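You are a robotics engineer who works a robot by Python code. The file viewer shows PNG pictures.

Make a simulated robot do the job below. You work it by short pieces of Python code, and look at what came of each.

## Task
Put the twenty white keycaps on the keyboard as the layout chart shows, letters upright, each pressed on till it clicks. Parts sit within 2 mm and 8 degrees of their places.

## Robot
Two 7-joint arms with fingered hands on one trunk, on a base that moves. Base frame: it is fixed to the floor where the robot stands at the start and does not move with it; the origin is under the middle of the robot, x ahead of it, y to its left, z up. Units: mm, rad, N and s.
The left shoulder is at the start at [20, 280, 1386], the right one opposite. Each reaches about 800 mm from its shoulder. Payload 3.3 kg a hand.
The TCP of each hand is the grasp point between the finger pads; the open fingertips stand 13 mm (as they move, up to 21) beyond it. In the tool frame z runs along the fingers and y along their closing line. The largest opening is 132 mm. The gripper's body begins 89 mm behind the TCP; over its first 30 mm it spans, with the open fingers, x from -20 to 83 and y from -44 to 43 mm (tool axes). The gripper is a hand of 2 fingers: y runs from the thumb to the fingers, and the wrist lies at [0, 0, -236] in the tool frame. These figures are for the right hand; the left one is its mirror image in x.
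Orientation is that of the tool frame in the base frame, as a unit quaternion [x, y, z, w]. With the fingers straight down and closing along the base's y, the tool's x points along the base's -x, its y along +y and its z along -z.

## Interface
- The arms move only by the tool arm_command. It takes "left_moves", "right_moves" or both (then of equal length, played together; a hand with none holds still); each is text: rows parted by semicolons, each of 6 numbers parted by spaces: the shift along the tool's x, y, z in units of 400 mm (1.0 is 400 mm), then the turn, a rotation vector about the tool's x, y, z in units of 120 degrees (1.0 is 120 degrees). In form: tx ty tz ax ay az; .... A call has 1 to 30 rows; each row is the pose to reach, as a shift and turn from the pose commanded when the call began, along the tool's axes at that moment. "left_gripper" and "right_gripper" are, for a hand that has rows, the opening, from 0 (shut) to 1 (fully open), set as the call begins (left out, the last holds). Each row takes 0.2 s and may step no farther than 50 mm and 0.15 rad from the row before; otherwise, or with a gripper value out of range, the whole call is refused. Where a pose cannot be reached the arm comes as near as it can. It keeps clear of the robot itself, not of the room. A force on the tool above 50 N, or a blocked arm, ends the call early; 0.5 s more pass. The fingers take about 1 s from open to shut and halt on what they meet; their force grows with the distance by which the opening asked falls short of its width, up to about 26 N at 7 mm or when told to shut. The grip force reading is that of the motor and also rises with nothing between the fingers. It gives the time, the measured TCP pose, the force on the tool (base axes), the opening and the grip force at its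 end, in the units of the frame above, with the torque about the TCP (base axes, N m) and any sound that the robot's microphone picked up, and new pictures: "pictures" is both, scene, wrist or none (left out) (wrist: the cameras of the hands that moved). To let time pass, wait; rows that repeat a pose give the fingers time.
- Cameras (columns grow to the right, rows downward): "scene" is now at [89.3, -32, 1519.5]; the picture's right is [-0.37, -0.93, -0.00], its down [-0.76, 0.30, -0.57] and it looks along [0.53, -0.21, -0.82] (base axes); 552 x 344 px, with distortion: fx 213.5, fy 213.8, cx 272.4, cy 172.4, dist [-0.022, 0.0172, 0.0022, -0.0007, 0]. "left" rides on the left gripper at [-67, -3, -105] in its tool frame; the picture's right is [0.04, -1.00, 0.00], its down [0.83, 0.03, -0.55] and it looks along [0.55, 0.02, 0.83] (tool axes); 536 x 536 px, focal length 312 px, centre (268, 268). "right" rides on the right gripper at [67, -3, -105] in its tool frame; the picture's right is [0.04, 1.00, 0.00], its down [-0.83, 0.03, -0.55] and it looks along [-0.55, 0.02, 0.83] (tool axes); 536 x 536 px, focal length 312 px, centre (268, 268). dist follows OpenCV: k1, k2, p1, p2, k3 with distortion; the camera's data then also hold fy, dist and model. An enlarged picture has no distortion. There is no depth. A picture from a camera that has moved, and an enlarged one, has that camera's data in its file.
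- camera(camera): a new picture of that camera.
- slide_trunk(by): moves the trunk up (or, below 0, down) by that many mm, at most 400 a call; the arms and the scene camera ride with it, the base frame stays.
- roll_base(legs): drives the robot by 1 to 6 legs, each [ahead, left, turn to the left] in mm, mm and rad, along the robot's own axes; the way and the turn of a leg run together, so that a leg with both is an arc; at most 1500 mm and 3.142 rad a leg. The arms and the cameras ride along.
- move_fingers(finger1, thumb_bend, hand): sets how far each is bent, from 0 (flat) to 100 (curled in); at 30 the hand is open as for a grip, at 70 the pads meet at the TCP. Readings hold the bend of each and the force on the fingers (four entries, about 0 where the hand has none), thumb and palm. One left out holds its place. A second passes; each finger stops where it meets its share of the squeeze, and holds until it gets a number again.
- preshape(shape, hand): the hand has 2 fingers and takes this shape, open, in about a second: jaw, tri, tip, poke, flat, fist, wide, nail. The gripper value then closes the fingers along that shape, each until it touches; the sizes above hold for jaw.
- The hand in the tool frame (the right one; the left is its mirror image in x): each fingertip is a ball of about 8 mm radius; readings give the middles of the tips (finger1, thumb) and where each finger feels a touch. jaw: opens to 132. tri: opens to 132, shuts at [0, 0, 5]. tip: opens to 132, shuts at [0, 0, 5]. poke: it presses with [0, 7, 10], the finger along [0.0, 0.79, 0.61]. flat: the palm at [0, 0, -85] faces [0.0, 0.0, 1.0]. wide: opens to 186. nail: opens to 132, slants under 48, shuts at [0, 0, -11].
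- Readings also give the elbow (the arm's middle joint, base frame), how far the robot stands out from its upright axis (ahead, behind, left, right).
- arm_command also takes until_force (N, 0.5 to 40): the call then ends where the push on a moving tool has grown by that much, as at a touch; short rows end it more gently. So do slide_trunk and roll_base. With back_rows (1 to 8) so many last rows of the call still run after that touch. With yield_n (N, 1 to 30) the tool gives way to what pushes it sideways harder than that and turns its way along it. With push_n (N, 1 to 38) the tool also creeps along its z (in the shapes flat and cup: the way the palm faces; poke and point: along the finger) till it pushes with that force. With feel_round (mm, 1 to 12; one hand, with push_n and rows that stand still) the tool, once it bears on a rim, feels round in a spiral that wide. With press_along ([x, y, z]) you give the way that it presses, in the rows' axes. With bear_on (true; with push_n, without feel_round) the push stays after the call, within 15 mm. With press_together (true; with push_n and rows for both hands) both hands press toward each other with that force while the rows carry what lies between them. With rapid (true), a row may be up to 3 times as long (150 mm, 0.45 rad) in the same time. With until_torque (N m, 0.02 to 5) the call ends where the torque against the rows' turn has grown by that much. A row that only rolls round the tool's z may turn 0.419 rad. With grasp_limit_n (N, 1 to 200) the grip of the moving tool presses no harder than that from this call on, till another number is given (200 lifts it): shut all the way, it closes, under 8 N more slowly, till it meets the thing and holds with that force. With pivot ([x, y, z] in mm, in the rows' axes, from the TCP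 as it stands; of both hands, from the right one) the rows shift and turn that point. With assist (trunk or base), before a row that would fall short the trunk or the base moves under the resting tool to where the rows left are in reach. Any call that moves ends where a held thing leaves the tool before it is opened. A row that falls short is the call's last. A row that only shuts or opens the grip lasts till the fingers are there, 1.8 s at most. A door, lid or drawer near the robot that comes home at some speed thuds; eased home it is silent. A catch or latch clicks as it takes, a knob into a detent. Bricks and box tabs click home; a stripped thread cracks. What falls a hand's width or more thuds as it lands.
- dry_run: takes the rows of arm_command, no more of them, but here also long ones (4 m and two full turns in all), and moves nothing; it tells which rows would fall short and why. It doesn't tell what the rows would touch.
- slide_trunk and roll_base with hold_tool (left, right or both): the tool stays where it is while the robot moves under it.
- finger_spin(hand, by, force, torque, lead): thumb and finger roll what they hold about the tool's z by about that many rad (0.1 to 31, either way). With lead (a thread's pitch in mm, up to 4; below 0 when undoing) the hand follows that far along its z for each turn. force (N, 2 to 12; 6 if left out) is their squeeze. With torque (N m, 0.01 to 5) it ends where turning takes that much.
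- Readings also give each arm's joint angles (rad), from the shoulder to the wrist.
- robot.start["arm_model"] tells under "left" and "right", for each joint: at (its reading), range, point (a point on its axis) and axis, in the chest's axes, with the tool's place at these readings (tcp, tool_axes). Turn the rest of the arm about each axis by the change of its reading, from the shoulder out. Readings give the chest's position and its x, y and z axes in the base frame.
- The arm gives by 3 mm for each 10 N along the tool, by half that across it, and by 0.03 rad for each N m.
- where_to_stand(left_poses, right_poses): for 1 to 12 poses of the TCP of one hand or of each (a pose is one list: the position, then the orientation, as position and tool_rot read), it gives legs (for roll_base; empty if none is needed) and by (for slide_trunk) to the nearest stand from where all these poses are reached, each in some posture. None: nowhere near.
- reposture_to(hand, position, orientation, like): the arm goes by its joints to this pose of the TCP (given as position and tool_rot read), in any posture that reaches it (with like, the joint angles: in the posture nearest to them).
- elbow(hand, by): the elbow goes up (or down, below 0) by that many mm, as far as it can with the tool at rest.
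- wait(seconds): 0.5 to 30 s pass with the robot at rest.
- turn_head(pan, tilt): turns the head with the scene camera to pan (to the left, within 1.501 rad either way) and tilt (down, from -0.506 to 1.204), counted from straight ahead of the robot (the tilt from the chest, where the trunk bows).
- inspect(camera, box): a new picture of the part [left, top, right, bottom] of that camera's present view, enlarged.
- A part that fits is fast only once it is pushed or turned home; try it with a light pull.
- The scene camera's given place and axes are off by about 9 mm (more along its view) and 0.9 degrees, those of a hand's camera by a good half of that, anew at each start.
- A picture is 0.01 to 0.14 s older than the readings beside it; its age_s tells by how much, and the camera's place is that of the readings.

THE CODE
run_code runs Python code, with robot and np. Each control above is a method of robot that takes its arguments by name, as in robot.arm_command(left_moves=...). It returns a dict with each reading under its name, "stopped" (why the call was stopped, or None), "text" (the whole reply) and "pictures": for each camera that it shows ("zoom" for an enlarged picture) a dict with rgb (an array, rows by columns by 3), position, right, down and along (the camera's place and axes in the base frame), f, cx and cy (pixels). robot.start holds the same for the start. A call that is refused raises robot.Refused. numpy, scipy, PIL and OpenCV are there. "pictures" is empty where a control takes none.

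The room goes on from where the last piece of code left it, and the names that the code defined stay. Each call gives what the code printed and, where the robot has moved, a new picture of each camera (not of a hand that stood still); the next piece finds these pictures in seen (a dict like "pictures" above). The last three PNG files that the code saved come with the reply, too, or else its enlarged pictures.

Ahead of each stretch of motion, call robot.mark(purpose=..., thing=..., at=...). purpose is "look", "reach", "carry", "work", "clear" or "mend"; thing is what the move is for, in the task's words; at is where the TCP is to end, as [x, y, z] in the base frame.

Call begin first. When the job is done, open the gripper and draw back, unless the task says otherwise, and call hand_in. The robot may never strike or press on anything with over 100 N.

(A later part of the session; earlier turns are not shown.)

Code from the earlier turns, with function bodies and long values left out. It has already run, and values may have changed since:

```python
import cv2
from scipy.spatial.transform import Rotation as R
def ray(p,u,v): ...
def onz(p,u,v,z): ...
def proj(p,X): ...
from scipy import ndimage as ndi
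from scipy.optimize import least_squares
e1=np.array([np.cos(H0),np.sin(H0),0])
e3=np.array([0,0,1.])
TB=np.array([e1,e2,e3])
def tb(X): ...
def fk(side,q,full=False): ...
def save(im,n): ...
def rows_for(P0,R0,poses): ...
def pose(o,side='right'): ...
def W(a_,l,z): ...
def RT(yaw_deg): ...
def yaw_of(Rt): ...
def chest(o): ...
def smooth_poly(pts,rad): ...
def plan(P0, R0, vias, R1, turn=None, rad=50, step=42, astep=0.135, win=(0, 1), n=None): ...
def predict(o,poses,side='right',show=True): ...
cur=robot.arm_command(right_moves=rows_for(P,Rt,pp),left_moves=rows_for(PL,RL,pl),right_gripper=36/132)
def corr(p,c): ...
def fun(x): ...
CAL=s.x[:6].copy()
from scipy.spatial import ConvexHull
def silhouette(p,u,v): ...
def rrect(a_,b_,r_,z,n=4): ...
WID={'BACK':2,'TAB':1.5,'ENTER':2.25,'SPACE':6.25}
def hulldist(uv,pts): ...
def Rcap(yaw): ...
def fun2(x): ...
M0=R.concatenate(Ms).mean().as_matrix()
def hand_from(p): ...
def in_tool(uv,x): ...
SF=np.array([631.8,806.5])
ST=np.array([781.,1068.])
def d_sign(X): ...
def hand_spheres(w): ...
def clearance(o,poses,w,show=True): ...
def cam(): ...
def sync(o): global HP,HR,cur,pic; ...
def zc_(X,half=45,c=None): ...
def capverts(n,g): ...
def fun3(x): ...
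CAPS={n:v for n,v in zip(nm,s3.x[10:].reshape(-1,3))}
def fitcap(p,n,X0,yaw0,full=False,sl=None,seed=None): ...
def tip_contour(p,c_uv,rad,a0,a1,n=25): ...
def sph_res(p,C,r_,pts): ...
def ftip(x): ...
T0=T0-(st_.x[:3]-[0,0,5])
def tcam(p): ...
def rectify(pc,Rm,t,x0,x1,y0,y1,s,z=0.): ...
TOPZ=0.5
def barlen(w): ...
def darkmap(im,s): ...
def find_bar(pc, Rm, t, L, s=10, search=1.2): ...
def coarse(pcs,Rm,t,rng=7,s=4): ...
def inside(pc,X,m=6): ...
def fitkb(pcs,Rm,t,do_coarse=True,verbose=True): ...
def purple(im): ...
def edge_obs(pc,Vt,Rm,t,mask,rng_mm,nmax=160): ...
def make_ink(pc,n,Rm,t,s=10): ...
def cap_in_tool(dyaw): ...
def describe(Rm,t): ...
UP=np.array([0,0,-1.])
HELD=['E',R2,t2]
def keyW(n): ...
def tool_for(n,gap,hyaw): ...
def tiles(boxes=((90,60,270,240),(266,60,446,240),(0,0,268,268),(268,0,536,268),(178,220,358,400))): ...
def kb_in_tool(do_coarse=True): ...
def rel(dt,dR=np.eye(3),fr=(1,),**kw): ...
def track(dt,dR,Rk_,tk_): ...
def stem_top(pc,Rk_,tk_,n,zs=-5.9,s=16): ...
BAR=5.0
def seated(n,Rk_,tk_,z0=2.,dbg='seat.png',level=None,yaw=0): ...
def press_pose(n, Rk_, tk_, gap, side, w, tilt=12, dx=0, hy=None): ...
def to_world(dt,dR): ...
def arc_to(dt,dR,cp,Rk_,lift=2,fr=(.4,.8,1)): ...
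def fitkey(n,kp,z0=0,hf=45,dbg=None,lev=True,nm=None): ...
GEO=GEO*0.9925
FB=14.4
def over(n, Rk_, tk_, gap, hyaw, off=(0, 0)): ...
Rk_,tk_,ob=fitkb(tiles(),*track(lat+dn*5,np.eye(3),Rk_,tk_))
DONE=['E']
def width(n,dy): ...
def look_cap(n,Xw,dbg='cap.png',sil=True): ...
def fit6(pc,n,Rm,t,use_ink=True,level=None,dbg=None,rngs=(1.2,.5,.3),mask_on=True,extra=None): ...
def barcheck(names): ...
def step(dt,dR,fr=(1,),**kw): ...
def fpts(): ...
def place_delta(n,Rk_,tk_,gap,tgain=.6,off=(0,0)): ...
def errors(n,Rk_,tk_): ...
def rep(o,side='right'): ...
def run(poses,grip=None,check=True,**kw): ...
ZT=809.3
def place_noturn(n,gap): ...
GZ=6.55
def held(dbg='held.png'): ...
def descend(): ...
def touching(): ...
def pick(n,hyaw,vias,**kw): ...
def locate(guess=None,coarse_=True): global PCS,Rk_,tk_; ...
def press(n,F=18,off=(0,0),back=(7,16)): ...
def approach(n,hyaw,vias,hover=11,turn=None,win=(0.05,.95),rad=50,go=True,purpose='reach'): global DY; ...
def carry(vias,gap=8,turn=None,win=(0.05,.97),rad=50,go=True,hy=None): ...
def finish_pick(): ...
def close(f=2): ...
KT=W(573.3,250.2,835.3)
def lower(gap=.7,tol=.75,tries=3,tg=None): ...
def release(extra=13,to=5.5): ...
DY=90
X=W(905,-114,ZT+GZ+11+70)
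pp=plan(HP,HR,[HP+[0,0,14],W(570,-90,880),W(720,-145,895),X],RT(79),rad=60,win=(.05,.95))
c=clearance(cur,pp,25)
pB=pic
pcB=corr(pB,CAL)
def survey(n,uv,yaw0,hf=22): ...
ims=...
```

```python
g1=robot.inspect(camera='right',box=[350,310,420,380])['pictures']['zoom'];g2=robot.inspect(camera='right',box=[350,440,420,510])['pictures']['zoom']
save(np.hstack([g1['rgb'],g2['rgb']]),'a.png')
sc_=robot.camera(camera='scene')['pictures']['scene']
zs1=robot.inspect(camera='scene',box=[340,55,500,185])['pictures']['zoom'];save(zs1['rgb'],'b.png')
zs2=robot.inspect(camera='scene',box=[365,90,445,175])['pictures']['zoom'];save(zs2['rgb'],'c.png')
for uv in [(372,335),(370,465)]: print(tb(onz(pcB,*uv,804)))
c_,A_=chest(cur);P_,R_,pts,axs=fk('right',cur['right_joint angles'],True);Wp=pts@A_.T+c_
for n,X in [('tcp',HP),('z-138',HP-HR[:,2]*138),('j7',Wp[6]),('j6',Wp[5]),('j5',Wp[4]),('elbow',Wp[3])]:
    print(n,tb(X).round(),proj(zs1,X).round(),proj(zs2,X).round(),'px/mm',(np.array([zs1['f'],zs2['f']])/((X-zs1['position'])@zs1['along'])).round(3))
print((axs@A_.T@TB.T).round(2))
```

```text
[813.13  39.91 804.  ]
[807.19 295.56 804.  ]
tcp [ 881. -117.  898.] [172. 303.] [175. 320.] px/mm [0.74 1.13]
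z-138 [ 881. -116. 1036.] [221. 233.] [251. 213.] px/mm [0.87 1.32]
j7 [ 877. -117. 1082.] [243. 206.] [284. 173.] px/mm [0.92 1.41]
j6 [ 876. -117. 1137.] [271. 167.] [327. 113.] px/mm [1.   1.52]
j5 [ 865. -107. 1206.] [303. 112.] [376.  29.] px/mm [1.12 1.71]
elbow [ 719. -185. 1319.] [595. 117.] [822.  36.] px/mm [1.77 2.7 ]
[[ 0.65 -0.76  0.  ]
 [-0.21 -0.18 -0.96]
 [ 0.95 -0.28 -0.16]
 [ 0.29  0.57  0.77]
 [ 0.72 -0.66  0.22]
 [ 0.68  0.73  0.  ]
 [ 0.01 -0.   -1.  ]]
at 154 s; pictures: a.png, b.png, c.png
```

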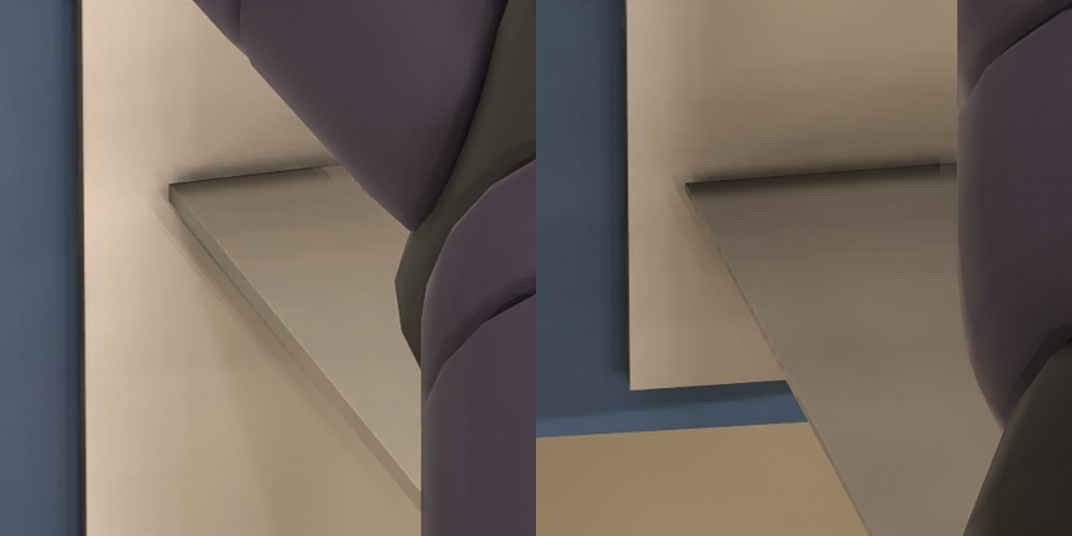

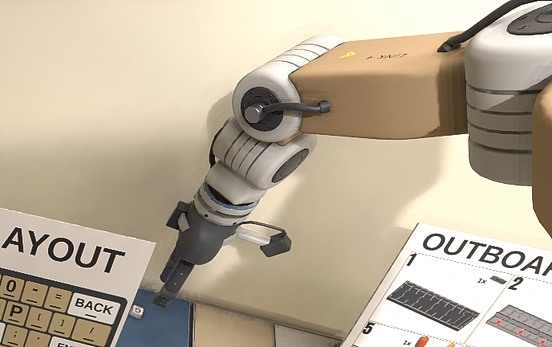

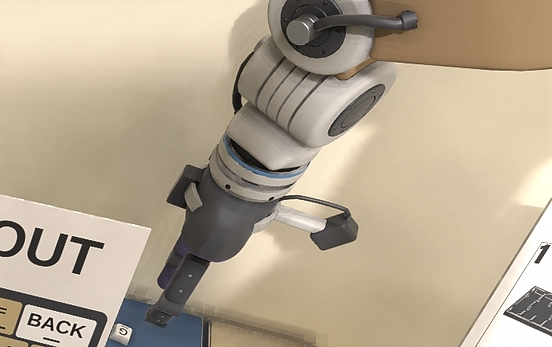

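```python
for p,uv,l in [(g1,(172,200),40),(g1,(420,510),40),(g2,(152,185),296),(g2,(335,535),296)]:
    o_,d_=ray(corr(p,CAL),*uv);o_=tb(o_);d_=tb(d_);print(o_+d_*(l-o_[1])/d_[1])
WALL=951.;SIDE='right'
def d_seg(q,a_,b_):
    d=b_-a_;t=np.clip((q-a_)@d/(d@d),0,1);return np.linalg.norm(q-a_-t[:,None]*d,axis=1)
GF0=np.array([813.,804]);GT=np.array([740.,996])
def d_gusset(X):
    q=X[:,[0,2]];nrm=np.array([GT[1]-GF0[1],GF0[0]-GT[0]]);nrm/=np.linalg.norm(nrm)
    ns=np.array([ST[1]-SF[1],SF[0]-ST[0]]);ins=((q-GF0)@nrm<0)&((q-SF)@ns>0)
    e=np.where(ins,0,np.minimum(d_seg(q,GF0,GT),d_seg(q,SF,GT)))
    return np.hypot(e,np.maximum(0,np.minimum(np.abs(X[:,1]-40),np.abs(X[:,1]-296))-2))
def d_room(X): 
    D=np.stack([d_sign(X),WALL-X[:,0],d_gusset(X)]);return D.min(0),D.argmin(0)
def hand_spheres(w):
    S=[];sx=1 if SIDE=='right' else -1
    for sg in (1,-1):
        ch=[(np.array([0,sg*(w/2+8),5.]),9),(np.array([0,sg*(37+(w-36)*.34),-17.]),12),(np.array([0,sg*(46+(w-36)*.08),-46.]),14),(np.array([0,sg*28,-89.]),18)]
        for (a_,ra_),(b_,rb_) in zip(ch,ch[1:]):
            for t in (0,.33,.66): S.append((*(a_+(b_-a_)*t),ra_+(rb_-ra_)*t))
        S+=[(x_,sg*(47+(w-36)*.08),-46,10) for x_ in (-5,5)]
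    S+=[(0,0,-122,33),(0,0,-150,36),(0,0,-180,38),(0,0,-210,42),(0,0,-236,52)]
    S+=[(68*sx,0,-108,22),(55*sx,0,-135,20),(35*sx,0,-115,18),(-36*sx,0,-125,12),(-36*sx,0,-150,12)]
    return np.array(S)
def clearance(o,poses,w,show=True):
    pr=predict(o,poses,side=SIDE,show=show);S=hand_spheres(w);best=(1e9,);arm=(1e9,);nm_=['chart','wall','strut']
    for i,((P,Rt),(q,e,pts)) in enumerate(zip(poses,pr)):
        d,k_=d_room((S[:,:3]@Rt.T+P)@TB.T);d=d-S[:,3];k=d.argmin()
        if d[k]<best[0]: best=(round(float(d[k]),1),i,nm_[k_[k]],S[k,:3].round().tolist())
        A=np.vstack([np.linspace(pts[5],pts[4],4),np.linspace(pts[4],pts[3],9),np.linspace(pts[3],pts[1],9)]);d,k_=d_room(A);d=d-50
        if d.min()<arm[0]: arm=(round(float(d.min()),1),i,nm_[k_[d.argmin()]],int(d.argmin()))
    if show: print('rows',len(poses),'hand',best,'arm',arm)
    return best[0],arm[0],max(x[1] for x in pr)
def RTT(yaw,tilt):  # tilt: the wrist leans toward the camera's side
    return RT(yaw)@R.from_rotvec([0,-np.radians(tilt)*(1 if SIDE=='right' else -1),0]).as_matrix()
Rg=RTT(-10.8,4);print(TB@Rg[:,2])
Xg=W(902.9,-113.7,ZT+GZ+11)
pp=plan(HP,HR,[Xg+[0,0,66]],Rg,win=(0,1));pp=[(HP+(P-HP)*((i+1)/len(pp))**2,Rt) for i,(P,Rt) in enumerate(pp)]
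print(clearance(cur,pp,25));print(robot.dry_run(right_moves=rows_for(HP,HR,pp))['text'])
```

```text
[813.05  40.   805.31]
[799.93  40.   850.07]
[807.04 296.   802.78]
[791.95 296.   855.54]
[ 0.07 -0.01 -1.  ]
pred q [ 1.1   0.9  -1.61  0.75 -1.03  0.05  0.77] maxerr 0.2 elbow [ 714. -171. 1290.] q7 range -0.5 0.77
rows 13 hand (9.4, 12, 'wall', [-36.0, 0.0, -125.0]) arm (14.3, 12, 'wall', 0)
(9.4, 14.3, np.float64(0.18933863501669546))
every row is in reach
right fingertips at the last pose, as now bent (base frame): [[798.0, -440.0, 887.0], [775.0, -474.0, 887.0]]
at 154 s; pictures: scene
```

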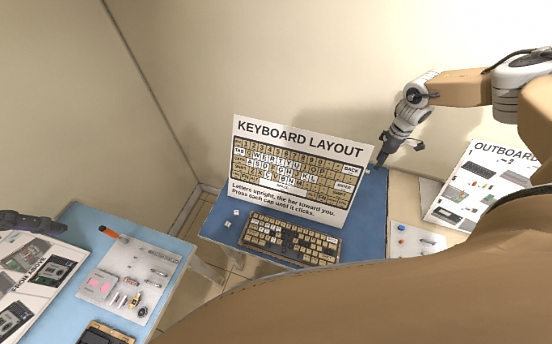

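```python
GT=np.array([752.,1016]);TILT=4;BC=np.array([0,.6,5.5]);GZ=6.6
def rt_(): return R.from_rotvec([0,-np.radians(TILT)*(1 if SIDE=='right' else -1),0]).as_matrix()
def low_(): return FB-BC[2]+4*np.sin(np.radians(abs(TILT)))
def fpts():
    w=cur[SIDE+'_opening']/2+11;d=-Rk_[:,2]*low_();return np.array([[0,w,BC[2]]+d,[0,-w,BC[2]]+d])
def t_des(): return BC+rt_().T@np.array([0,0,GZ-BC[2]+4*np.sin(np.radians(abs(TILT)))])
def descend():
    n,Rm,t=HELD
    tw=HP+HR@t;ray_=tw-(HP+HR@(T0+M0@CAL[:3]));ray_/=-ray_[2]
    t=t+HR.T@(ray_*.3*(tw[2]-ZT))
    dR=Rm@(rt_().T@cap_in_tool(DY)).T;dt=t-dR@t_des()
    rel(dt,dR,(.7,1));t2=dR.T@(t-dt)
    Rm,t=look_cap(n,HP+HR@t2,sil=False);e=rt_()@(t-t_des());print('   off the wanted pinch',e);return e
def held(dbg='held.png'):
    n=HELD[0];hf={1:45,1.5:55,2:65,2.25:70}.get(WID.get(n,1),165);up=rt_().T@UP
    p=zc_(HP+HR@(HELD[2]+[0,0,3]),hf);pc=tcam(p);R2,t2,q=fit6(pc,n,HELD[1],HELD[2],dbg=dbg,level=(up,.08))
    if q[1]>.025 or q[2]<.93:
        R3,t3,q3=fit6(pc,n,R2,t2,use_ink=False,level=(up,.02),dbg=dbg,rngs=(.5,.3));print('   (with print',describe(R2,t2),q,')');R2,t2,q=R3,t3,q3
    print('held',describe(rt_()@R2,BC+rt_()@(t2-BC)),q);HELD[1:]=[R2,t2];return p
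def holding(): ff=cur[SIDE+'_finger forces'];return min(ff[0],ff[4])>.5 and cur[SIDE+'_opening']>width(HELD[0],DY)-11
robot.mark(purpose='reach',thing='keycap G',at=W(902.9,-113.7,ZT+GZ).round().tolist())
DY=180
run(pp,grip=25,grasp_limit_n=12)
o=robot.slide_trunk(by=-66);sync(o);rep(o);print(tb(HP),o['chest position'])
look_cap('G',W(902.9,-113.7,ZT))
```

```text
t 158.0 F [-0.4, 0.2, 0.3] open 24.8 ff [0.0, 0.0] q [1.09, 0.92, -1.6, 0.78, -1.02, 0.04, 0.79] elbow [ 713. -174. 1294.] stopped None
   at [ 900.19 -110.99  891.25] yaw -10.9 aim [ 902.9  -113.7   892.85]
t 159.4 F [0.5, 0.0, -0.7] open 24.8 ff [0.1, 0.1] q [0.93, 0.89, -1.13, 0.69, -1.15, -0.21, 0.56] elbow [ 706. -179. 1206.] stopped None
[ 900.77 -110.53  828.38] [258.7, -27.1, 1318.5]
G ('top', [0.18, -2.0, 18.65], 'dyaw', np.float64(179.97), 'tilt deg', [3.6, -0.15]) (160, 0.015, 0.96) world [ 901.37 -112.63  809.75]
at 159 s; pictures: scene, right, left, cap.png
```

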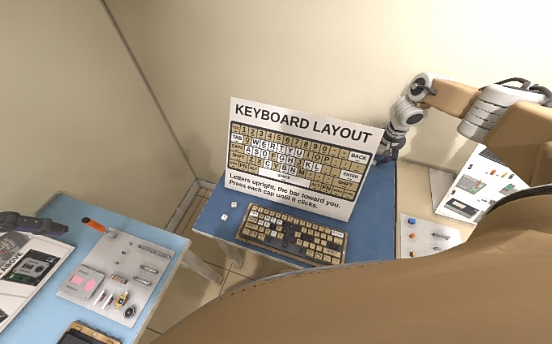

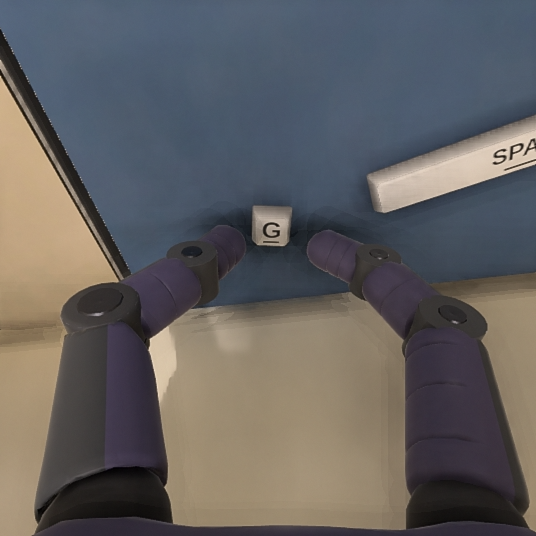

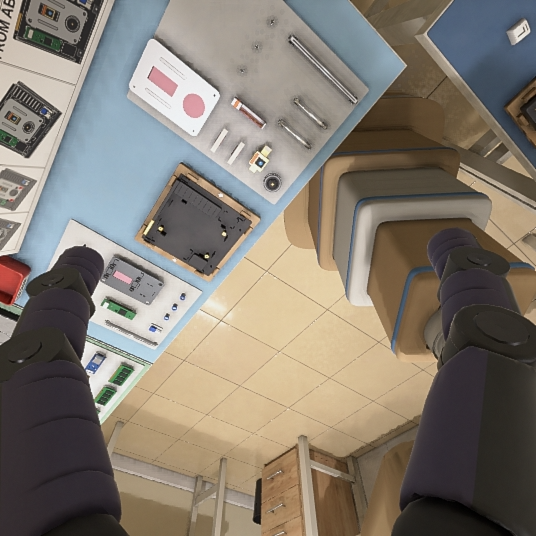

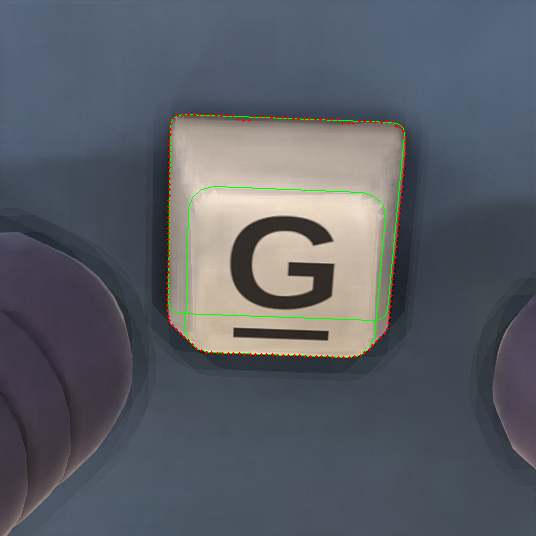

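```python
e=descend();print(cur.get('right_touch'),cur['right_fingertips'],tb(HP))
```

```text
t 160.4 F [0.6, 0.2, 2.0] open 24.7 ff [0.1, 1.1] q [0.92, 0.87, -1.14, 0.65, -1.11, -0.2, 0.54] elbow [ 707. -174. 1200.] stopped None
G ('top', [-0.09, 0.15, 7.82], 'dyaw', np.float64(180.47), 'tilt deg', [4.16, 0.1]) (160, 0.045, 0.94) world [ 901.92 -112.39  808.88]
   off the wanted pinch [-0.25 -0.45  0.93]
[None, [4.4, -22.5, 14.4]] [[-0.3, 21.3, 5.6], [0.1, -20.7, 5.2]] [ 901.25 -112.4   816.67]
at 160 s; pictures: scene, right, cap.png
```

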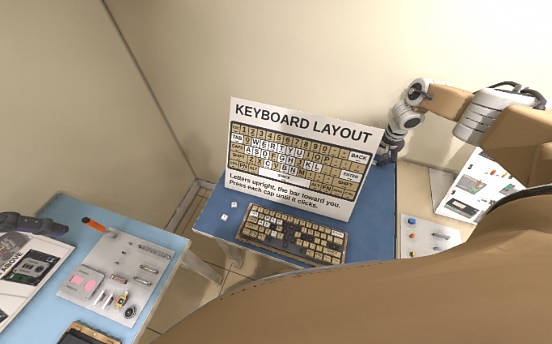

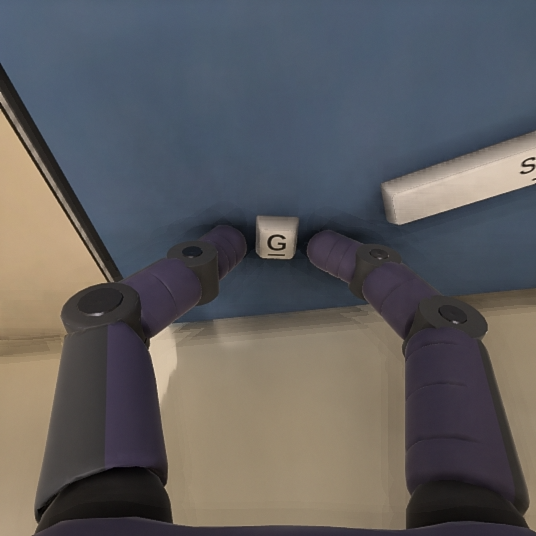

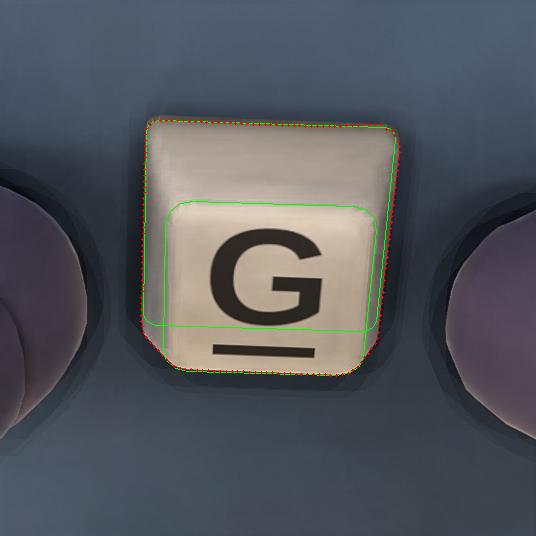

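```python
CHROMA=False
def edge_obs(pc,Vt,Rm,t,mask,rng_mm,nmax=160):
    uv=proj(pc,Vt@Rm.T+t);h=ConvexHull(uv);poly=uv[h.vertices];sc=pc['f']/np.linalg.norm(t-pc['position'])
    seg=np.roll(poly,-1,0)-poly;L=np.linalg.norm(seg,axis=1);cum=np.r_[0,np.cumsum(L)]
    im=cv2.GaussianBlur(pc['rgb'].astype(np.float32),(0,0),1.);out=[];rr=np.arange(-rng_mm*sc,rng_mm*sc,.25)
    for d in np.linspace(0,cum[-1],nmax,endpoint=False):
        i=np.searchsorted(cum,d,side='right')-1;p_=poly[i]+seg[i]*(d-cum[i])/L[i];nn=np.array([seg[i][1],-seg[i][0]])/L[i]
        u=p_[0]+rr*nn[0];v=p_[1]+rr*nn[1]
        if u.min()<2 or v.min()<2 or u.max()>533 or v.max()>533 or mask[v.astype(int),u.astype(int)].any(): continue
        pr_=np.stack([ndi.map_coordinates(im[...,k],[v-.5,u-.5],order=1) for k in range(3)],1)
        if CHROMA: g=-np.gradient(pr_[:,0]-pr_[:,2])/60
        else: g=np.linalg.norm(np.gradient(np.log(pr_+40),axis=0),axis=1)
        g=ndi.gaussian_filter1d(g,2);k=np.argmax(g*np.exp(-.5*(rr/(rng_mm*sc))**2))
        if g[k]>.008 and 0<k<len(rr)-1: out.append((u[k],v[k]))
    return np.array(out)
p=zc_(HP+HR@(HELD[2]+[0,0,3]),45)
for CHROMA in (False,True):
    Rm,t,q=fit6(tcam(p),'G',HELD[1],HELD[2],use_ink=False,level=(HR.T@e3,.0005),rngs=(.8,.4,.3));b=find_bar(tcam(p),Rm,t+Rm@np.array([0,-BAR,TOPZ]),7.35);print(CHROMA,describe(Rm,t),q,b)
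make_ink(tcam(p),'G',Rm,t);HELD[1:]=[Rm,t];CHROMA=False
def close(f=2):
    n=HELD[0];ff=cur[SIDE+'_finger forces'];m=max(ff[0],ff[4]);up=HR.T@e3*(0 if m<.25 else min(1.2,.35+.35*m))
    rel(up,np.eye(3),(1,1),grip=0,grasp_limit_n=f)
    for k in range(3):
        ff=cur[SIDE+'_finger forces']
        if cur[SIDE+'_opening']<width(n,DY)-4 and min(ff[0],ff[4])>.7: break
        rel(HR.T@e3*(.8 if max(ff[0],ff[4])>1.2 else 0),np.eye(3),(1,1))
    held()
close(2);print(cur.get('right_touch'))
robot.mark(purpose='carry',thing='keycap G',at=(keyW('G')+[0,0,FB]).round().tolist())
run([(HP+[0,0,d]-e1*d*.3,HR) for d in (3,9,17,25)],check=False);held();print(cur.get('right_touch'))
```

```text
False ('top', [0.48, 0.09, 7.04], 'dyaw', np.float64(180.03), 'tilt deg', [4.16, 0.1]) (160, 0.015, 0.81) (np.float64(0.0212240540859382), np.float64(0.01598083776897194), np.float64(-0.1426145210517329), np.float32(0.98415786))
True ('top', [0.7, 0.07, 6.74], 'dyaw', np.float64(179.98), 'tilt deg', [4.15, 0.1]) (160, 0.016, 1.0) (np.float64(0.028580857867628224), np.float64(-0.03135047453537663), np.float64(-0.06724213642177516), np.float32(0.97920805))
t 161.3 F [-1.1, -0.9, 1.2] open 6.5 ff [1.5, 2.7] q [0.92, 0.88, -1.14, 0.65, -1.12, -0.2, 0.54] elbow [ 704. -175. 1202.] stopped None
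   (with print ('top', [0.05, 0.57, 8.96], 'dyaw', np.float64(179.67), 'tilt deg', [3.2, 1.04]) (106, 0.092, 0.61) )
held ('top', [-0.32, 0.45, 8.41], 'dyaw', np.float64(179.61), 'tilt deg', [4.57, 1.15]) (106, 0.013, 0.92)
[[0.5, 7.4, 8.0], [1.6, -9.7, 10.9]]
t 162.7 F [0.4, 0.3, 0.1] open 10.4 ff [1.8, 2.0] q [0.89, 0.97, -1.09, 0.87, -1.19, -0.26, 0.65] elbow [ 703. -200. 1215.] stopped None
held ('top', [0.84, 0.24, 6.93], 'dyaw', np.float64(178.9), 'tilt deg', [0.27, -0.88]) (107, 0.002, 1.0)
[[0.5, 7.2, 7.4], [0.1, -7.5, 6.2]]
at 163 s; pictures: scene, right, held.png
```

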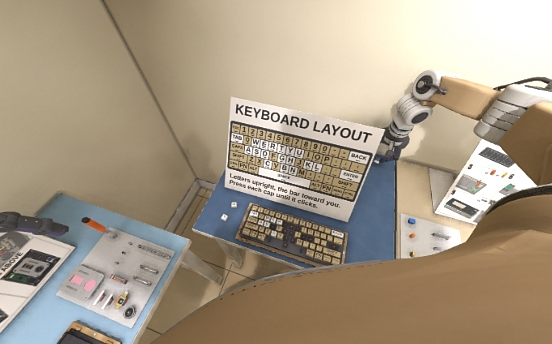

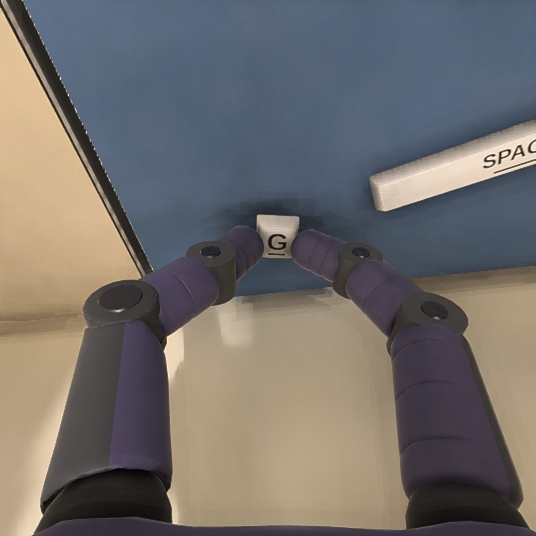

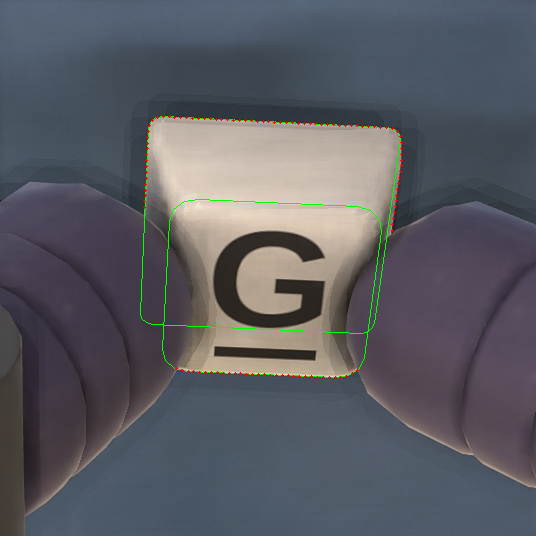

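```python
def plan(P0,R0,vias,R1,turn=None,rad=50,step=42,astep=.135,win=(0,1),n=None,ramp=(1,1)):
    C=smooth_poly([P0]+list(vias),rad);L=np.r_[0,np.cumsum(np.linalg.norm(np.diff(C,axis=0),axis=1))]
    if turn is None: turn=(yaw_of(R1)-yaw_of(R0)+180)%360-180
    Rz_=R.from_rotvec([0,0,np.radians(turn)]).as_matrix();res=R.from_matrix((Rz_@R0).T@R1).as_rotvec()
    ss=np.linspace(0,1,801);u=np.clip((ss-win[0])/(win[1]-win[0]),0,1);w=ndi.gaussian_filter1d(u,25,mode='nearest');w=(w-w[0])/(w[-1]-w[0])
    ang=np.hypot(np.radians(turn),np.linalg.norm(res))
    cost=np.r_[0,np.cumsum(np.maximum(np.diff(ss)*L[-1]/step,np.diff(w)*ang/astep))]+1e-9*ss
    def prof(N):
        i=np.arange(N);return np.minimum(1,np.minimum((i+1)/(ramp[0]+1),(N-i)/(ramp[1]+1)))
    N=n or 1
    while n is None and prof(N).sum()/prof(N).max()<cost[-1]: N+=1
    sp=prof(N);cc=np.cumsum(sp)/sp.sum()*cost[-1];out=[]
    for c in cc:
        s_=np.interp(c,cost,ss);ww=np.interp(s_,ss,w)
        P=np.array([np.interp(s_*L[-1],L,C[:,i]) for i in range(3)])
        out.append((P,R.from_rotvec([0,0,np.radians(turn)*ww]).as_matrix()@R0@R.from_rotvec(res*ww).as_matrix()))
    return out
pp=plan(HP,HR,[W(830,-140,860),W(700,-150,865),W(575,-90,878)],RTT(95,4),rad=70,step=26,astep=.11,win=(.08,1),ramp=(3,3));c=clearance(cur,pp,12);assert c[0]>8 and c[1]>10
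run(pp);held();print(cur.get('right_touch'),holding())
```

```text
pred q [ 0.5   1.28 -1.22  2.44 -1.19 -0.7  -0.02] maxerr 0.1 elbow [ 662. -293. 1229.] q7 range -0.05 0.76
rows 21 hand (25.3, 0, 'wall', [-36.0, 0.0, -125.0]) arm (27.2, 0, 'wall', 3)
t 167.9 F [0.1, 0.3, -0.4] open 10.4 ff [1.4, 1.6] q [0.47, 1.29, -1.19, 2.44, -1.19, -0.71, -0.02] elbow [ 658. -297. 1229.] stopped None
   at [578.6  -90.81 878.99] yaw 95.2 aim [575. -90. 878.]
held ('top', [0.76, 0.41, 7.61], 'dyaw', np.float64(179.13), 'tilt deg', [0.19, -2.72]) (104, 0.011, 0.97)
[[-0.2, 7.4, 7.6], [-0.7, -7.3, 7.1]] True
at 168 s; pictures: scene, right, held.png
```

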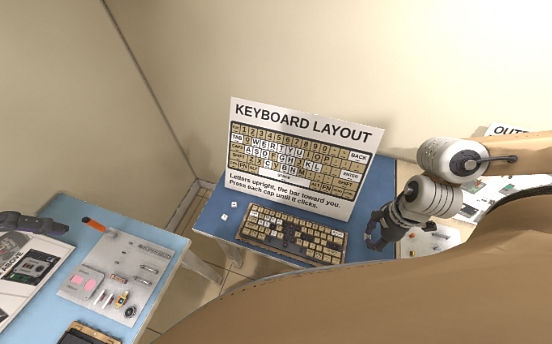

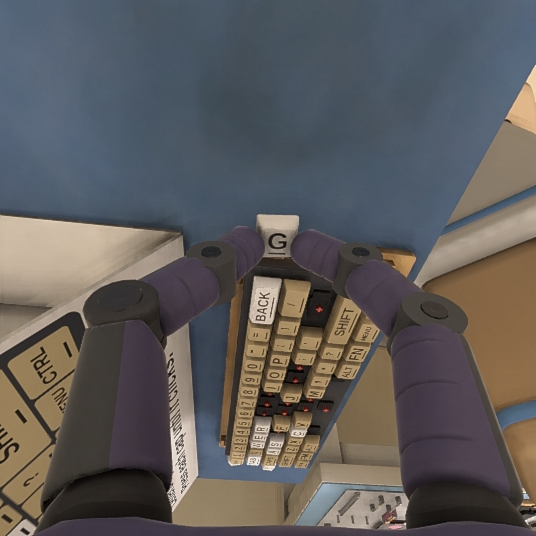

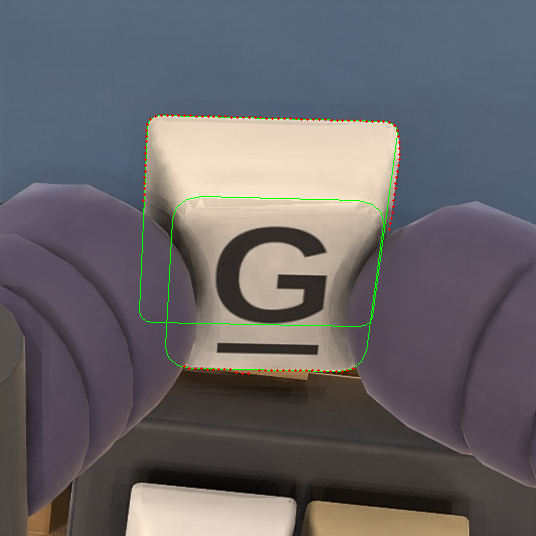

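```python
def tool_for(n,gap,hyaw):
    Rt=RTT(hyaw,TILT);c=Rt@(HELD[2]+HELD[1]@np.array([0,0,-GEO[2]]));X=keyW(n)-c;X[2]=KT[2]+gap+low_()-(Rt@BC)[2];return X,Rt
def arrive(vias,hy,gap=9,turn=None,pre=[],step=28,astep=.11,win=(0,.97),ramp=(3,2),rad=60,P0_=None):
    n=HELD[0];X,Rt=tool_for(n,gap,hy)
    if turn is None: turn=(hy-yaw_of(HR)+180)%360-180
    pp=pre+plan(pre[-1][0] if pre else HP,HR,vias+[X+[0,0,11]],Rt,turn=turn,win=win,rad=rad,step=step,astep=astep,ramp=ramp)+[(X+[0,0,d],Rt) for d in (4,0)];c=clearance(cur,pp,cur[SIDE+'_opening'])
    assert c[0]>8 and c[1]>10 and len(pp)<=30,c
    o=run(pp);assert o['stopped'] is None and holding()
    print('kb',tb(locate()));held();return errors(n,Rk_,tk_)
arrive([W(545,40,880)],180)
```

```text
pred q [ 1.11  0.36 -1.65  1.85 -1.4  -0.42 -0.98] maxerr 0.2 elbow [ 681.  -22. 1192.] q7 range -0.98 -0.0
rows 19 hand (59.9, 2, 'chart', [0.0, -44.0, -46.0]) arm (104.7, 12, 'chart', 12)
t 172.8 F [0.3, 0.0, -0.7] open 10.3 ff [1.2, 1.4] q [1.27, 0.33, -1.89, 1.9, -1.21, -0.36, -0.9] elbow [ 691.   -4. 1226.] stopped None
   at [534.95 133.55 859.15] yaw 179.9 aim [534.71 131.19 858.97]
bars 18 rms mm 0.013
kb [576.19 250.35 836.01]
held ('top', [0.75, 0.62, 8.03], 'dyaw', np.float64(179.22), 'tilt deg', [0.23, -3.99]) (107, 0.015, 1.0)
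cap base off stem [-2.29 -2.63  7.  ] yaw -0.95 tilt [ 4.31 -0.44] finger gaps [8.36 8.54]
at 173 s; pictures: scene, right, held.png
```

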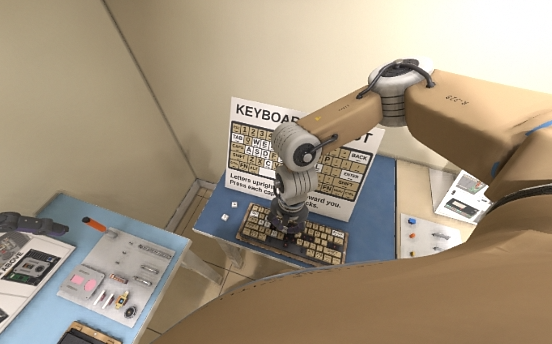

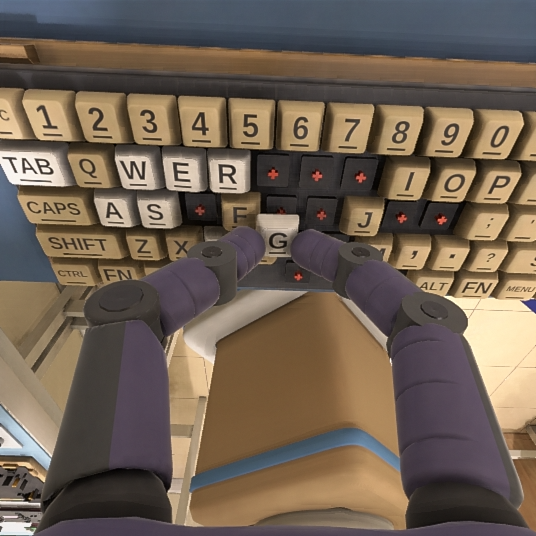

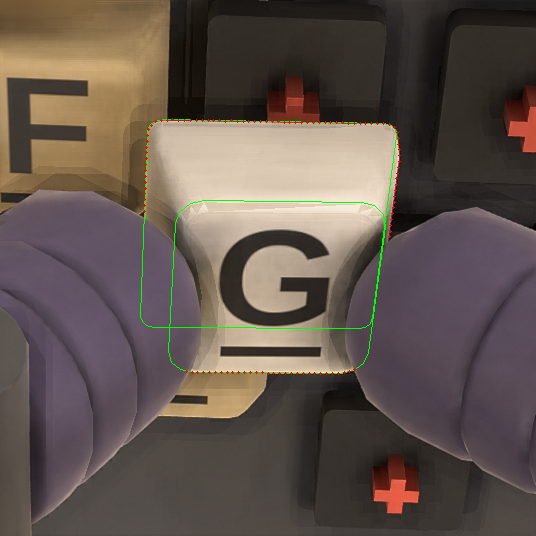

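```python
def lower(gap=.7,tol=.75,tries=3,tg=0,yawtol=1.5):
    n=HELD[0];c,yaw,tl,fg=errors(n,Rk_,tk_)
    dt,dR=place_delta(n,Rk_,tk_,gap,tgain=tg)
    step(dt,dR,(.6,.9,1) if np.linalg.norm(dt)>4 else (1,));assert holding(),'lost';held();c,yaw,tl,fg=errors(n,Rk_,tk_)
    cum=np.zeros(3);hist=[np.r_[c[:2],fg.min()-gap]]
    for k in range(tries+1):
        if np.abs(c[:2]).max()<=tol and abs(yaw)<yawtol and fg.min()<gap+1.6: return True
        if k==tries: break
        d=-np.mean(hist,0)-cum
        if len(hist)==1: d*=.85
        cum=cum+d
        step(Rk_@d,np.eye(3) if abs(yaw)<yawtol*.66 else R.from_rotvec(-Rk_[:,2]*np.radians(yaw)).as_matrix());assert holding(),'lost';held();c,yaw,tl,fg=errors(n,Rk_,tk_)
        hist.append(np.r_[c[:2],fg.min()-gap]-cum)
    return False
assert lower()
release();barcheck(DONE)
```

```text
cap base off stem [-2.29 -2.63  7.  ] yaw -0.95 tilt [ 4.31 -0.44] finger gaps [8.36 8.54]
t 173.8 F [0.6, 0.3, 0.5] open 10.3 ff [1.2, 1.4] q [1.26, 0.34, -1.9, 1.88, -1.2, -0.36, -0.93] elbow [ 687.   -9. 1220.] stopped None
bars 17 rms mm 0.014
   asked [ 2.31  2.63 -7.65] got [ 2.7   2.71 -6.25]
held ('top', [0.8, 0.63, 7.95], 'dyaw', np.float64(179.17), 'tilt deg', [0.23, -4.22]) (107, 0.015, 0.99)
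cap base off stem [0.4  0.12 0.82] yaw -0.49 tilt [ 4.47 -0.36] finger gaps [2.13 2.27]
t 175.4 F [-0.5, 0.1, -0.4] open 22.7 ff [0.0, 0.0] q [1.27, 0.28, -1.91, 1.9, -1.25, -0.41, -0.85] elbow [ 685.    8. 1224.] stopped None
bars 18 rms mm 0.014
G top off place [ 0.2  -0.01  1.24] yaw -0.85 tilt [ 0.15 -0.15] (160, 0.011, 0.99)
 bar E [-0.18 -0.02 -2.07] slope [-0.26 -0.42]
 bar R [ 0.   -0.02 -0.08] slope [-0.11 -0.42]
 bar BACK not seen
 bar C not seen
 bar A [-0.06  0.02 -0.92] slope [-0.53 -0.57]
 bar TAB [-0.07 -0.02 -0.45] slope [-0.75 -0.42]
 bar W [ 0.02 -0.02  0.52] slope [-0.42 -0.42]
 bar S [ 0.02  0.02 -0.01] slope [-0.38 -0.57]
at 175 s; pictures: scene, right, held.png, seat.png
```

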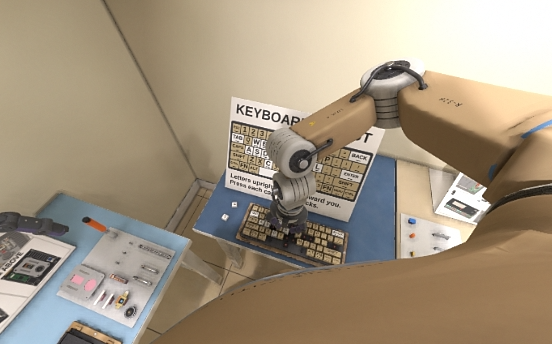

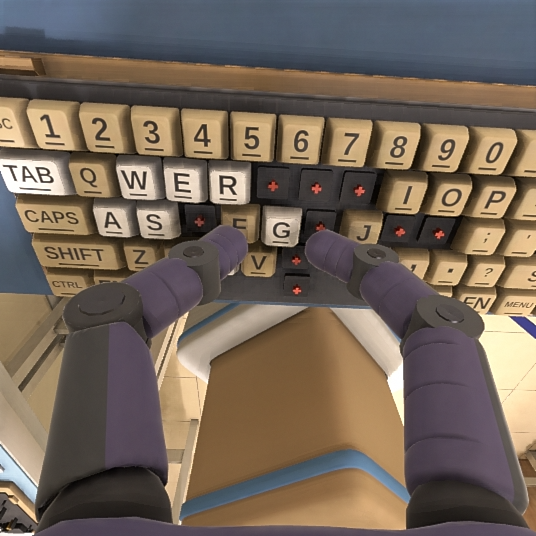

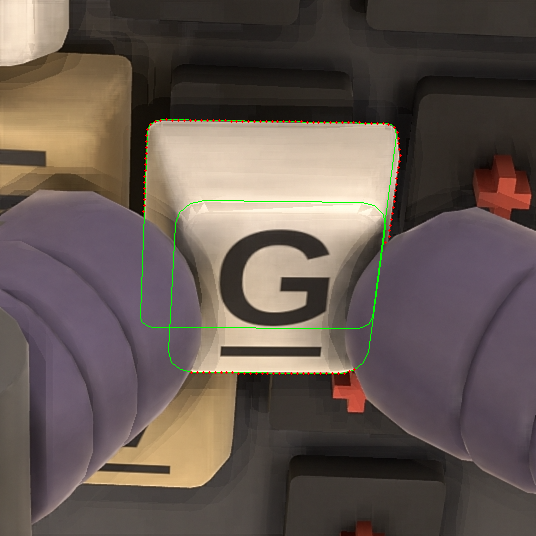

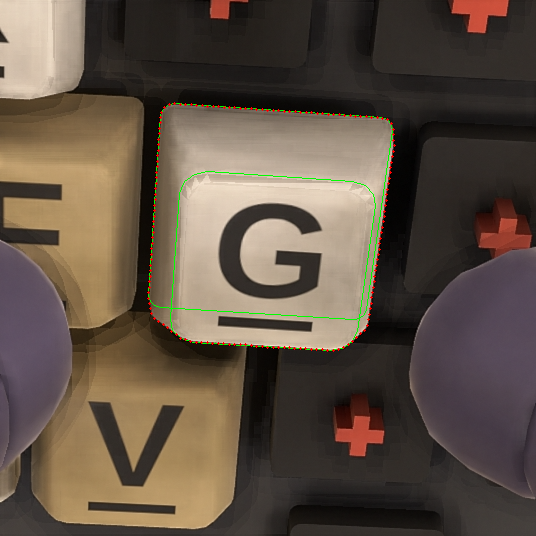

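```python
press('G');assert 'G' in DONE
def look_cap(n,Xw,dbg='cap.png',sil=True):
    global CHROMA
    hf={1:45,1.5:55,2:65,2.25:70}.get(WID.get(n,1),170);p=zc_(Xw-[0,0,3],hf)
    if sil:
        x_,e_=fitcap(p,n,Xw,yaw_of(HR)+DY);Rm=HR.T@Rcap(x_[3]);t=HR.T@(x_[:3]-HP)
        if e_>2: print('silhouette poor',e_)
    else: Rm,t=HR.T@Rcap(yaw_of(HR)+DY),HR.T@(Xw-HP)
    CHROMA=True
    try: Rm,t,q=fit6(tcam(p),n,Rm,t,use_ink=False,level=(HR.T@e3,.0005),dbg=dbg,rngs=(1.2,.6,.4,.3) if sil else (2.5,1.2,.6,.4,.3))
    finally: CHROMA=False
    make_ink(tcam(p),n,Rm,t)
    print(n,describe(Rm,t),q,'world',tb(HP+HR@t));HELD[:]=[n,Rm,t];return Rm,t
TILT=0;DY=180;Xs=W(880,-10.5,ZT+5.3+14)
pp=plan(HP,HR,[HP+[0,0,22],W(560,-60,885),W(700,-140,880),W(820,-140,875)],RT(70),turn=70-yaw_of(HR)%360,rad=60,win=(.03,1),ramp=(1,1))
pp1=plan(*pp[-1],[W(870,-70,870),Xs+[0,0,25],Xs+[0,0,12]],RT(13),rad=40,win=(0,.8),ramp=(1,1))+[(Xs+[0,0,d],RT(13)) for d in (4,0)]
pp=plan(HP,HR,[HP+[0,0,22],W(560,-70,885),W(700,-145,880),W(835,-140,875),W(878,-40,870),Xs+[0,0,12]],RT(13),turn=13-yaw_of(HR)%360,rad=60,win=(.03,.93),ramp=(1,1),step=46,astep=.14)+[(Xs+[0,0,d],RT(13)) for d in (4,0)]
print(clearance(cur,pp,128));print(robot.dry_run(right_moves=rows_for(HP,HR,pp))['text'])
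```

```text
tips over key [-1.72 -0.33  5.53] mid -0.2
t 178.3 F [-0.8, 1.0, -0.2] open 0.1 ff [0.1, 0.0] q [1.33, 0.27, -1.96, 1.95, -1.22, -0.39, -0.8] elbow [ 687.   11. 1240.] stopped None
   > a touch in row 9; it went on from row 12
   > heard: snap
pred q [ 1.23  0.63 -1.91  0.63 -1.02  0.25  0.59] maxerr 0.1 elbow [ 714.  -86. 1228.] q7 range -0.73 0.62
rows 25 hand (6.3, 8, 'chart', [0.0, -72.0, 5.0]) arm (21.0, 23, 'wall', 0)
(6.3, 21.0, np.float64(0.14770967233144144))
every row is in reach
right fingertips at the last pose, as now bent (base frame): [[802.0, -350.0, 819.0], [800.0, -361.0, 820.0]]
at 178 s; pictures: scene, right
```

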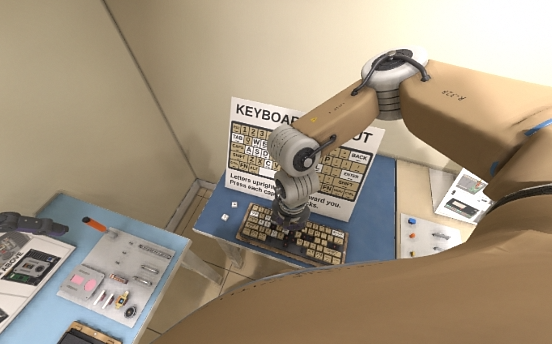

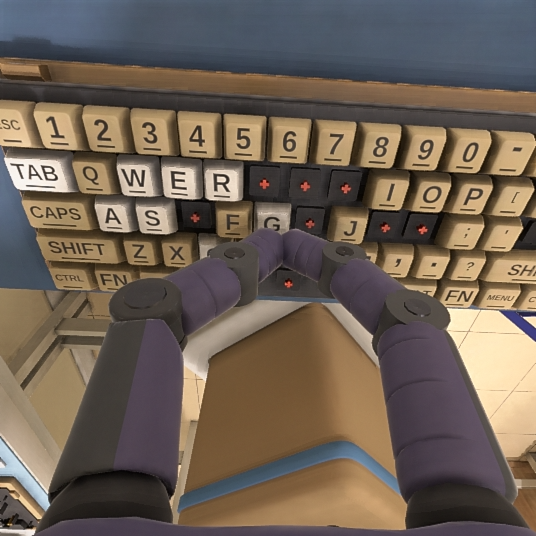

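```python
pp=plan(HP,HR,[HP+[0,0,22],W(545,-110,885),W(690,-165,880),W(835,-145,875),W(878,-40,870),Xs+[0,0,12]],RT(13),turn=13-yaw_of(HR)%360,rad=60,win=(.03,.93),ramp=(1,1),step=46,astep=.14)+[(Xs+[0,0,d],RT(13)) for d in (4,0)]
c=clearance(cur,pp,128);assert c[0]>12 and c[1]>12
robot.mark(purpose='reach',thing='keycap SPACE',at=W(880,-10.5,ZT+5.3).round().tolist())
run(pp,grip=128,grasp_limit_n=12)
look_cap('SPACE',W(880,-10.5,ZT));print(cur['right_fingertips'])
```

```text
pred q [ 1.35  0.63 -2.26  0.78 -0.8   0.4   0.86] maxerr 2.9 elbow [ 719.  -87. 1246.] q7 range -0.73 0.86
rows 25 hand (19.0, 24, 'wall', [0.0, 0.0, -236.0]) arm (21.0, 23, 'wall', 0)
t 184.4 F [-0.3, 0.3, 0.2] open 127.9 ff [0.1, 0.0] q [1.26, 0.69, -1.93, 0.78, -0.99, 0.21, 0.67] elbow [ 722. -105. 1234.] stopped None
   at [874.83 -12.24 825.62] yaw 12.9 aim [880.  -10.5 828.6]
SPACE ('top', [-4.18, 1.04, 16.03], 'dyaw', np.float64(180.11), 'tilt deg', [-0.39, -0.16]) (160, 0.008, 1.0) world [878.55 -10.27 809.57]
[[0.3, 72.3, 5.5], [-0.2, -73.0, 5.0]]
at 184 s; pictures: scene, right, cap.png
```

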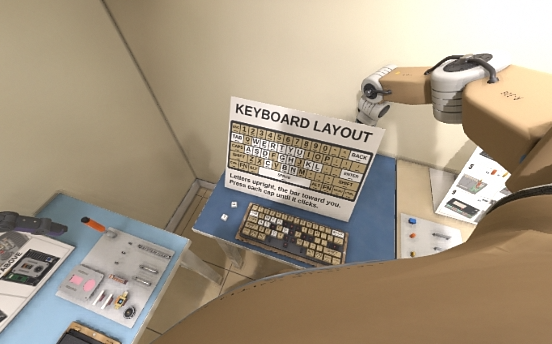

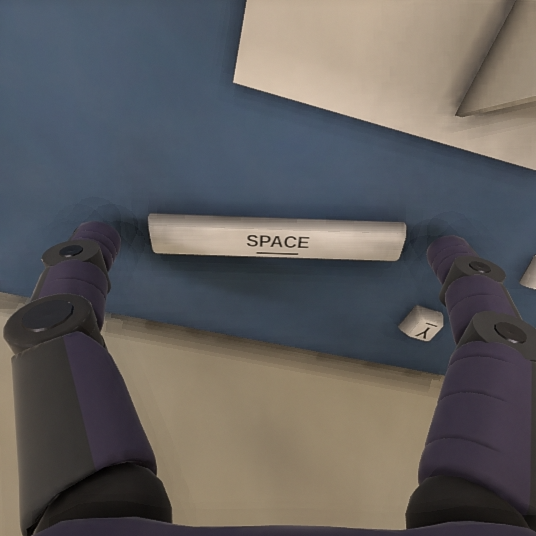

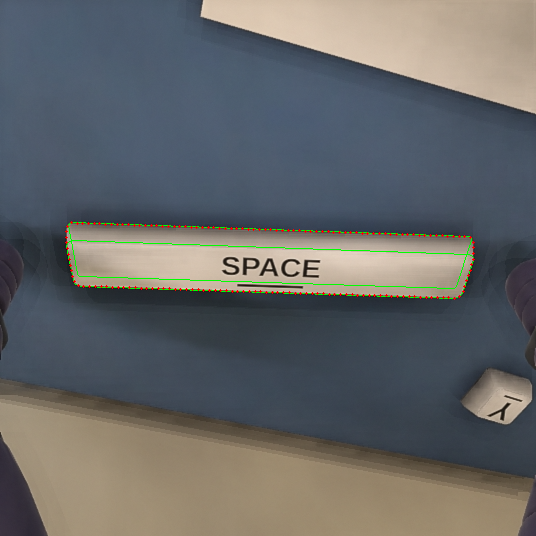

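```python
GZ=5.6
e=descend();print(cur.get('right_touch'),cur['right_fingertips'],tb(HP))
```

```text
t 185.1 F [0.4, -0.2, 1.1] open 127.9 ff [0.2, 0.0] q [1.23, 0.64, -1.95, 0.68, -0.96, 0.24, 0.66] elbow [ 715.  -92. 1223.] stopped None
SPACE ('top', [-0.3, 0.62, 5.38], 'dyaw', np.float64(180.06), 'tilt deg', [0.07, 0.09]) (160, 0.022, 1.0) world [880.61 -10.63 809.46]
   off the wanted pinch [-0.3   0.02 -0.22]
None [[0.3, 72.3, 5.5], [-0.2, -73.0, 5.0]] [880.45 -11.3  814.84]
at 185 s; pictures: scene, right, cap.png
```

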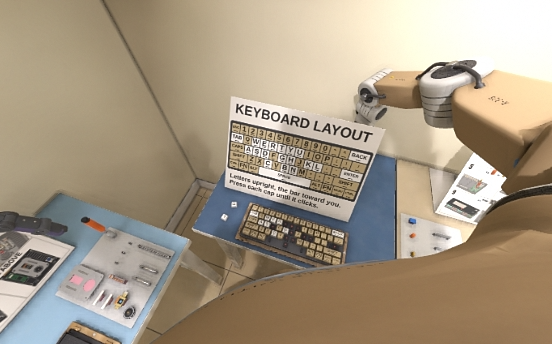

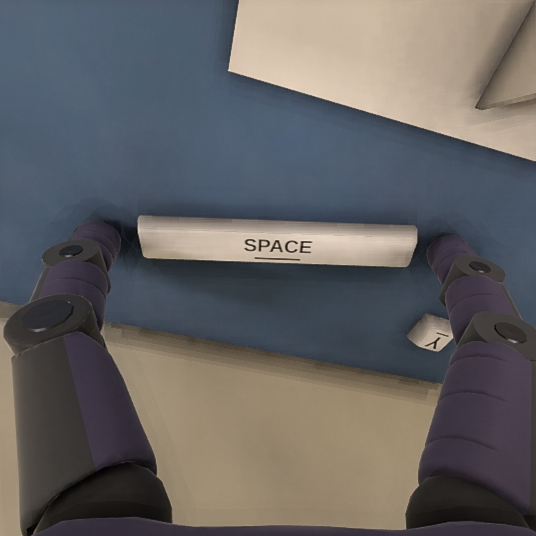

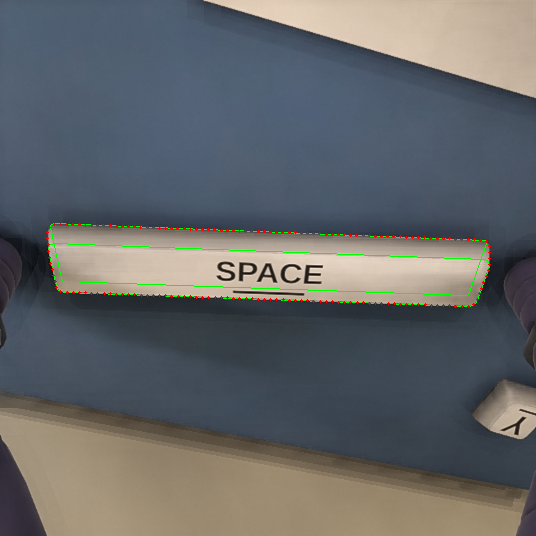

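```python
close(2);print(cur.get('right_touch'));assert holding()
robot.mark(purpose='carry',thing='keycap SPACE',at=(keyW('SPACE')+[0,0,FB]).round().tolist())
pre=[(HP+[0,0,d],HR) for d in (3,10)]
pp=pre+plan(pre[-1][0],HR,[HP+[0,0,34],W(865,-80,858),W(820,-145,862),W(690,-160,866),W(600,-150,872)],RT(100),rad=50,step=30,astep=.11,win=(.08,1),ramp=(1,2));c=clearance(cur,pp,112);assert c[0]>12 and c[1]>12
run(pp);held();print(cur.get('right_touch'),holding())
```

```text
t 186.3 F [0.0, -0.9, 0.7] open 113.7 ff [1.3, 1.1] q [1.23, 0.64, -1.95, 0.69, -0.96, 0.24, 0.66] elbow [ 715.  -92. 1223.] stopped None
   (with print ('top', [-0.5, -0.55, 6.04], 'dyaw', np.float64(180.26), 'tilt deg', [-0.35, 0.4]) (145, 0.035, 0.97) )
held ('top', [-0.57, -0.76, 5.89], 'dyaw', np.float64(180.34), 'tilt deg', [1.52, 0.53]) (146, 0.023, 1.0)
[[-0.5, 56.8, 8.2], [0.1, -57.8, 7.0]]
pred q [ 1.28  1.48 -2.18  2.36 -0.86 -0.62 -0.38] maxerr 0.1 elbow [ 660. -315. 1288.] q7 range -0.38 0.66
rows 19 hand (20.1, 1, 'wall', [0.0, 0.0, -236.0]) arm (22.1, 1, 'wall', 0)
t 191.3 F [-0.5, -0.1, 0.3] open 112.7 ff [1.4, 1.3] q [1.21, 1.48, -2.12, 2.36, -0.84, -0.62, -0.39] elbow [ 659. -319. 1289.] stopped None
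   at [ 603.58 -150.59  870.25] yaw 100.1 aim [ 600. -150.  872.]
   (with print ('top', [-0.23, -1.0, 6.65], 'dyaw', np.float64(180.14), 'tilt deg', [0.95, 0.66]) (146, 0.026, 0.99) )
held ('top', [0.07, -1.04, 6.54], 'dyaw', np.float64(180.15), 'tilt deg', [-1.96, 0.68]) (145, 0.015, 1.0)
[[-0.1, 55.4, 9.0], [-0.3, -58.4, 8.7]] True
at 191 s; pictures: scene, right, held.png
```

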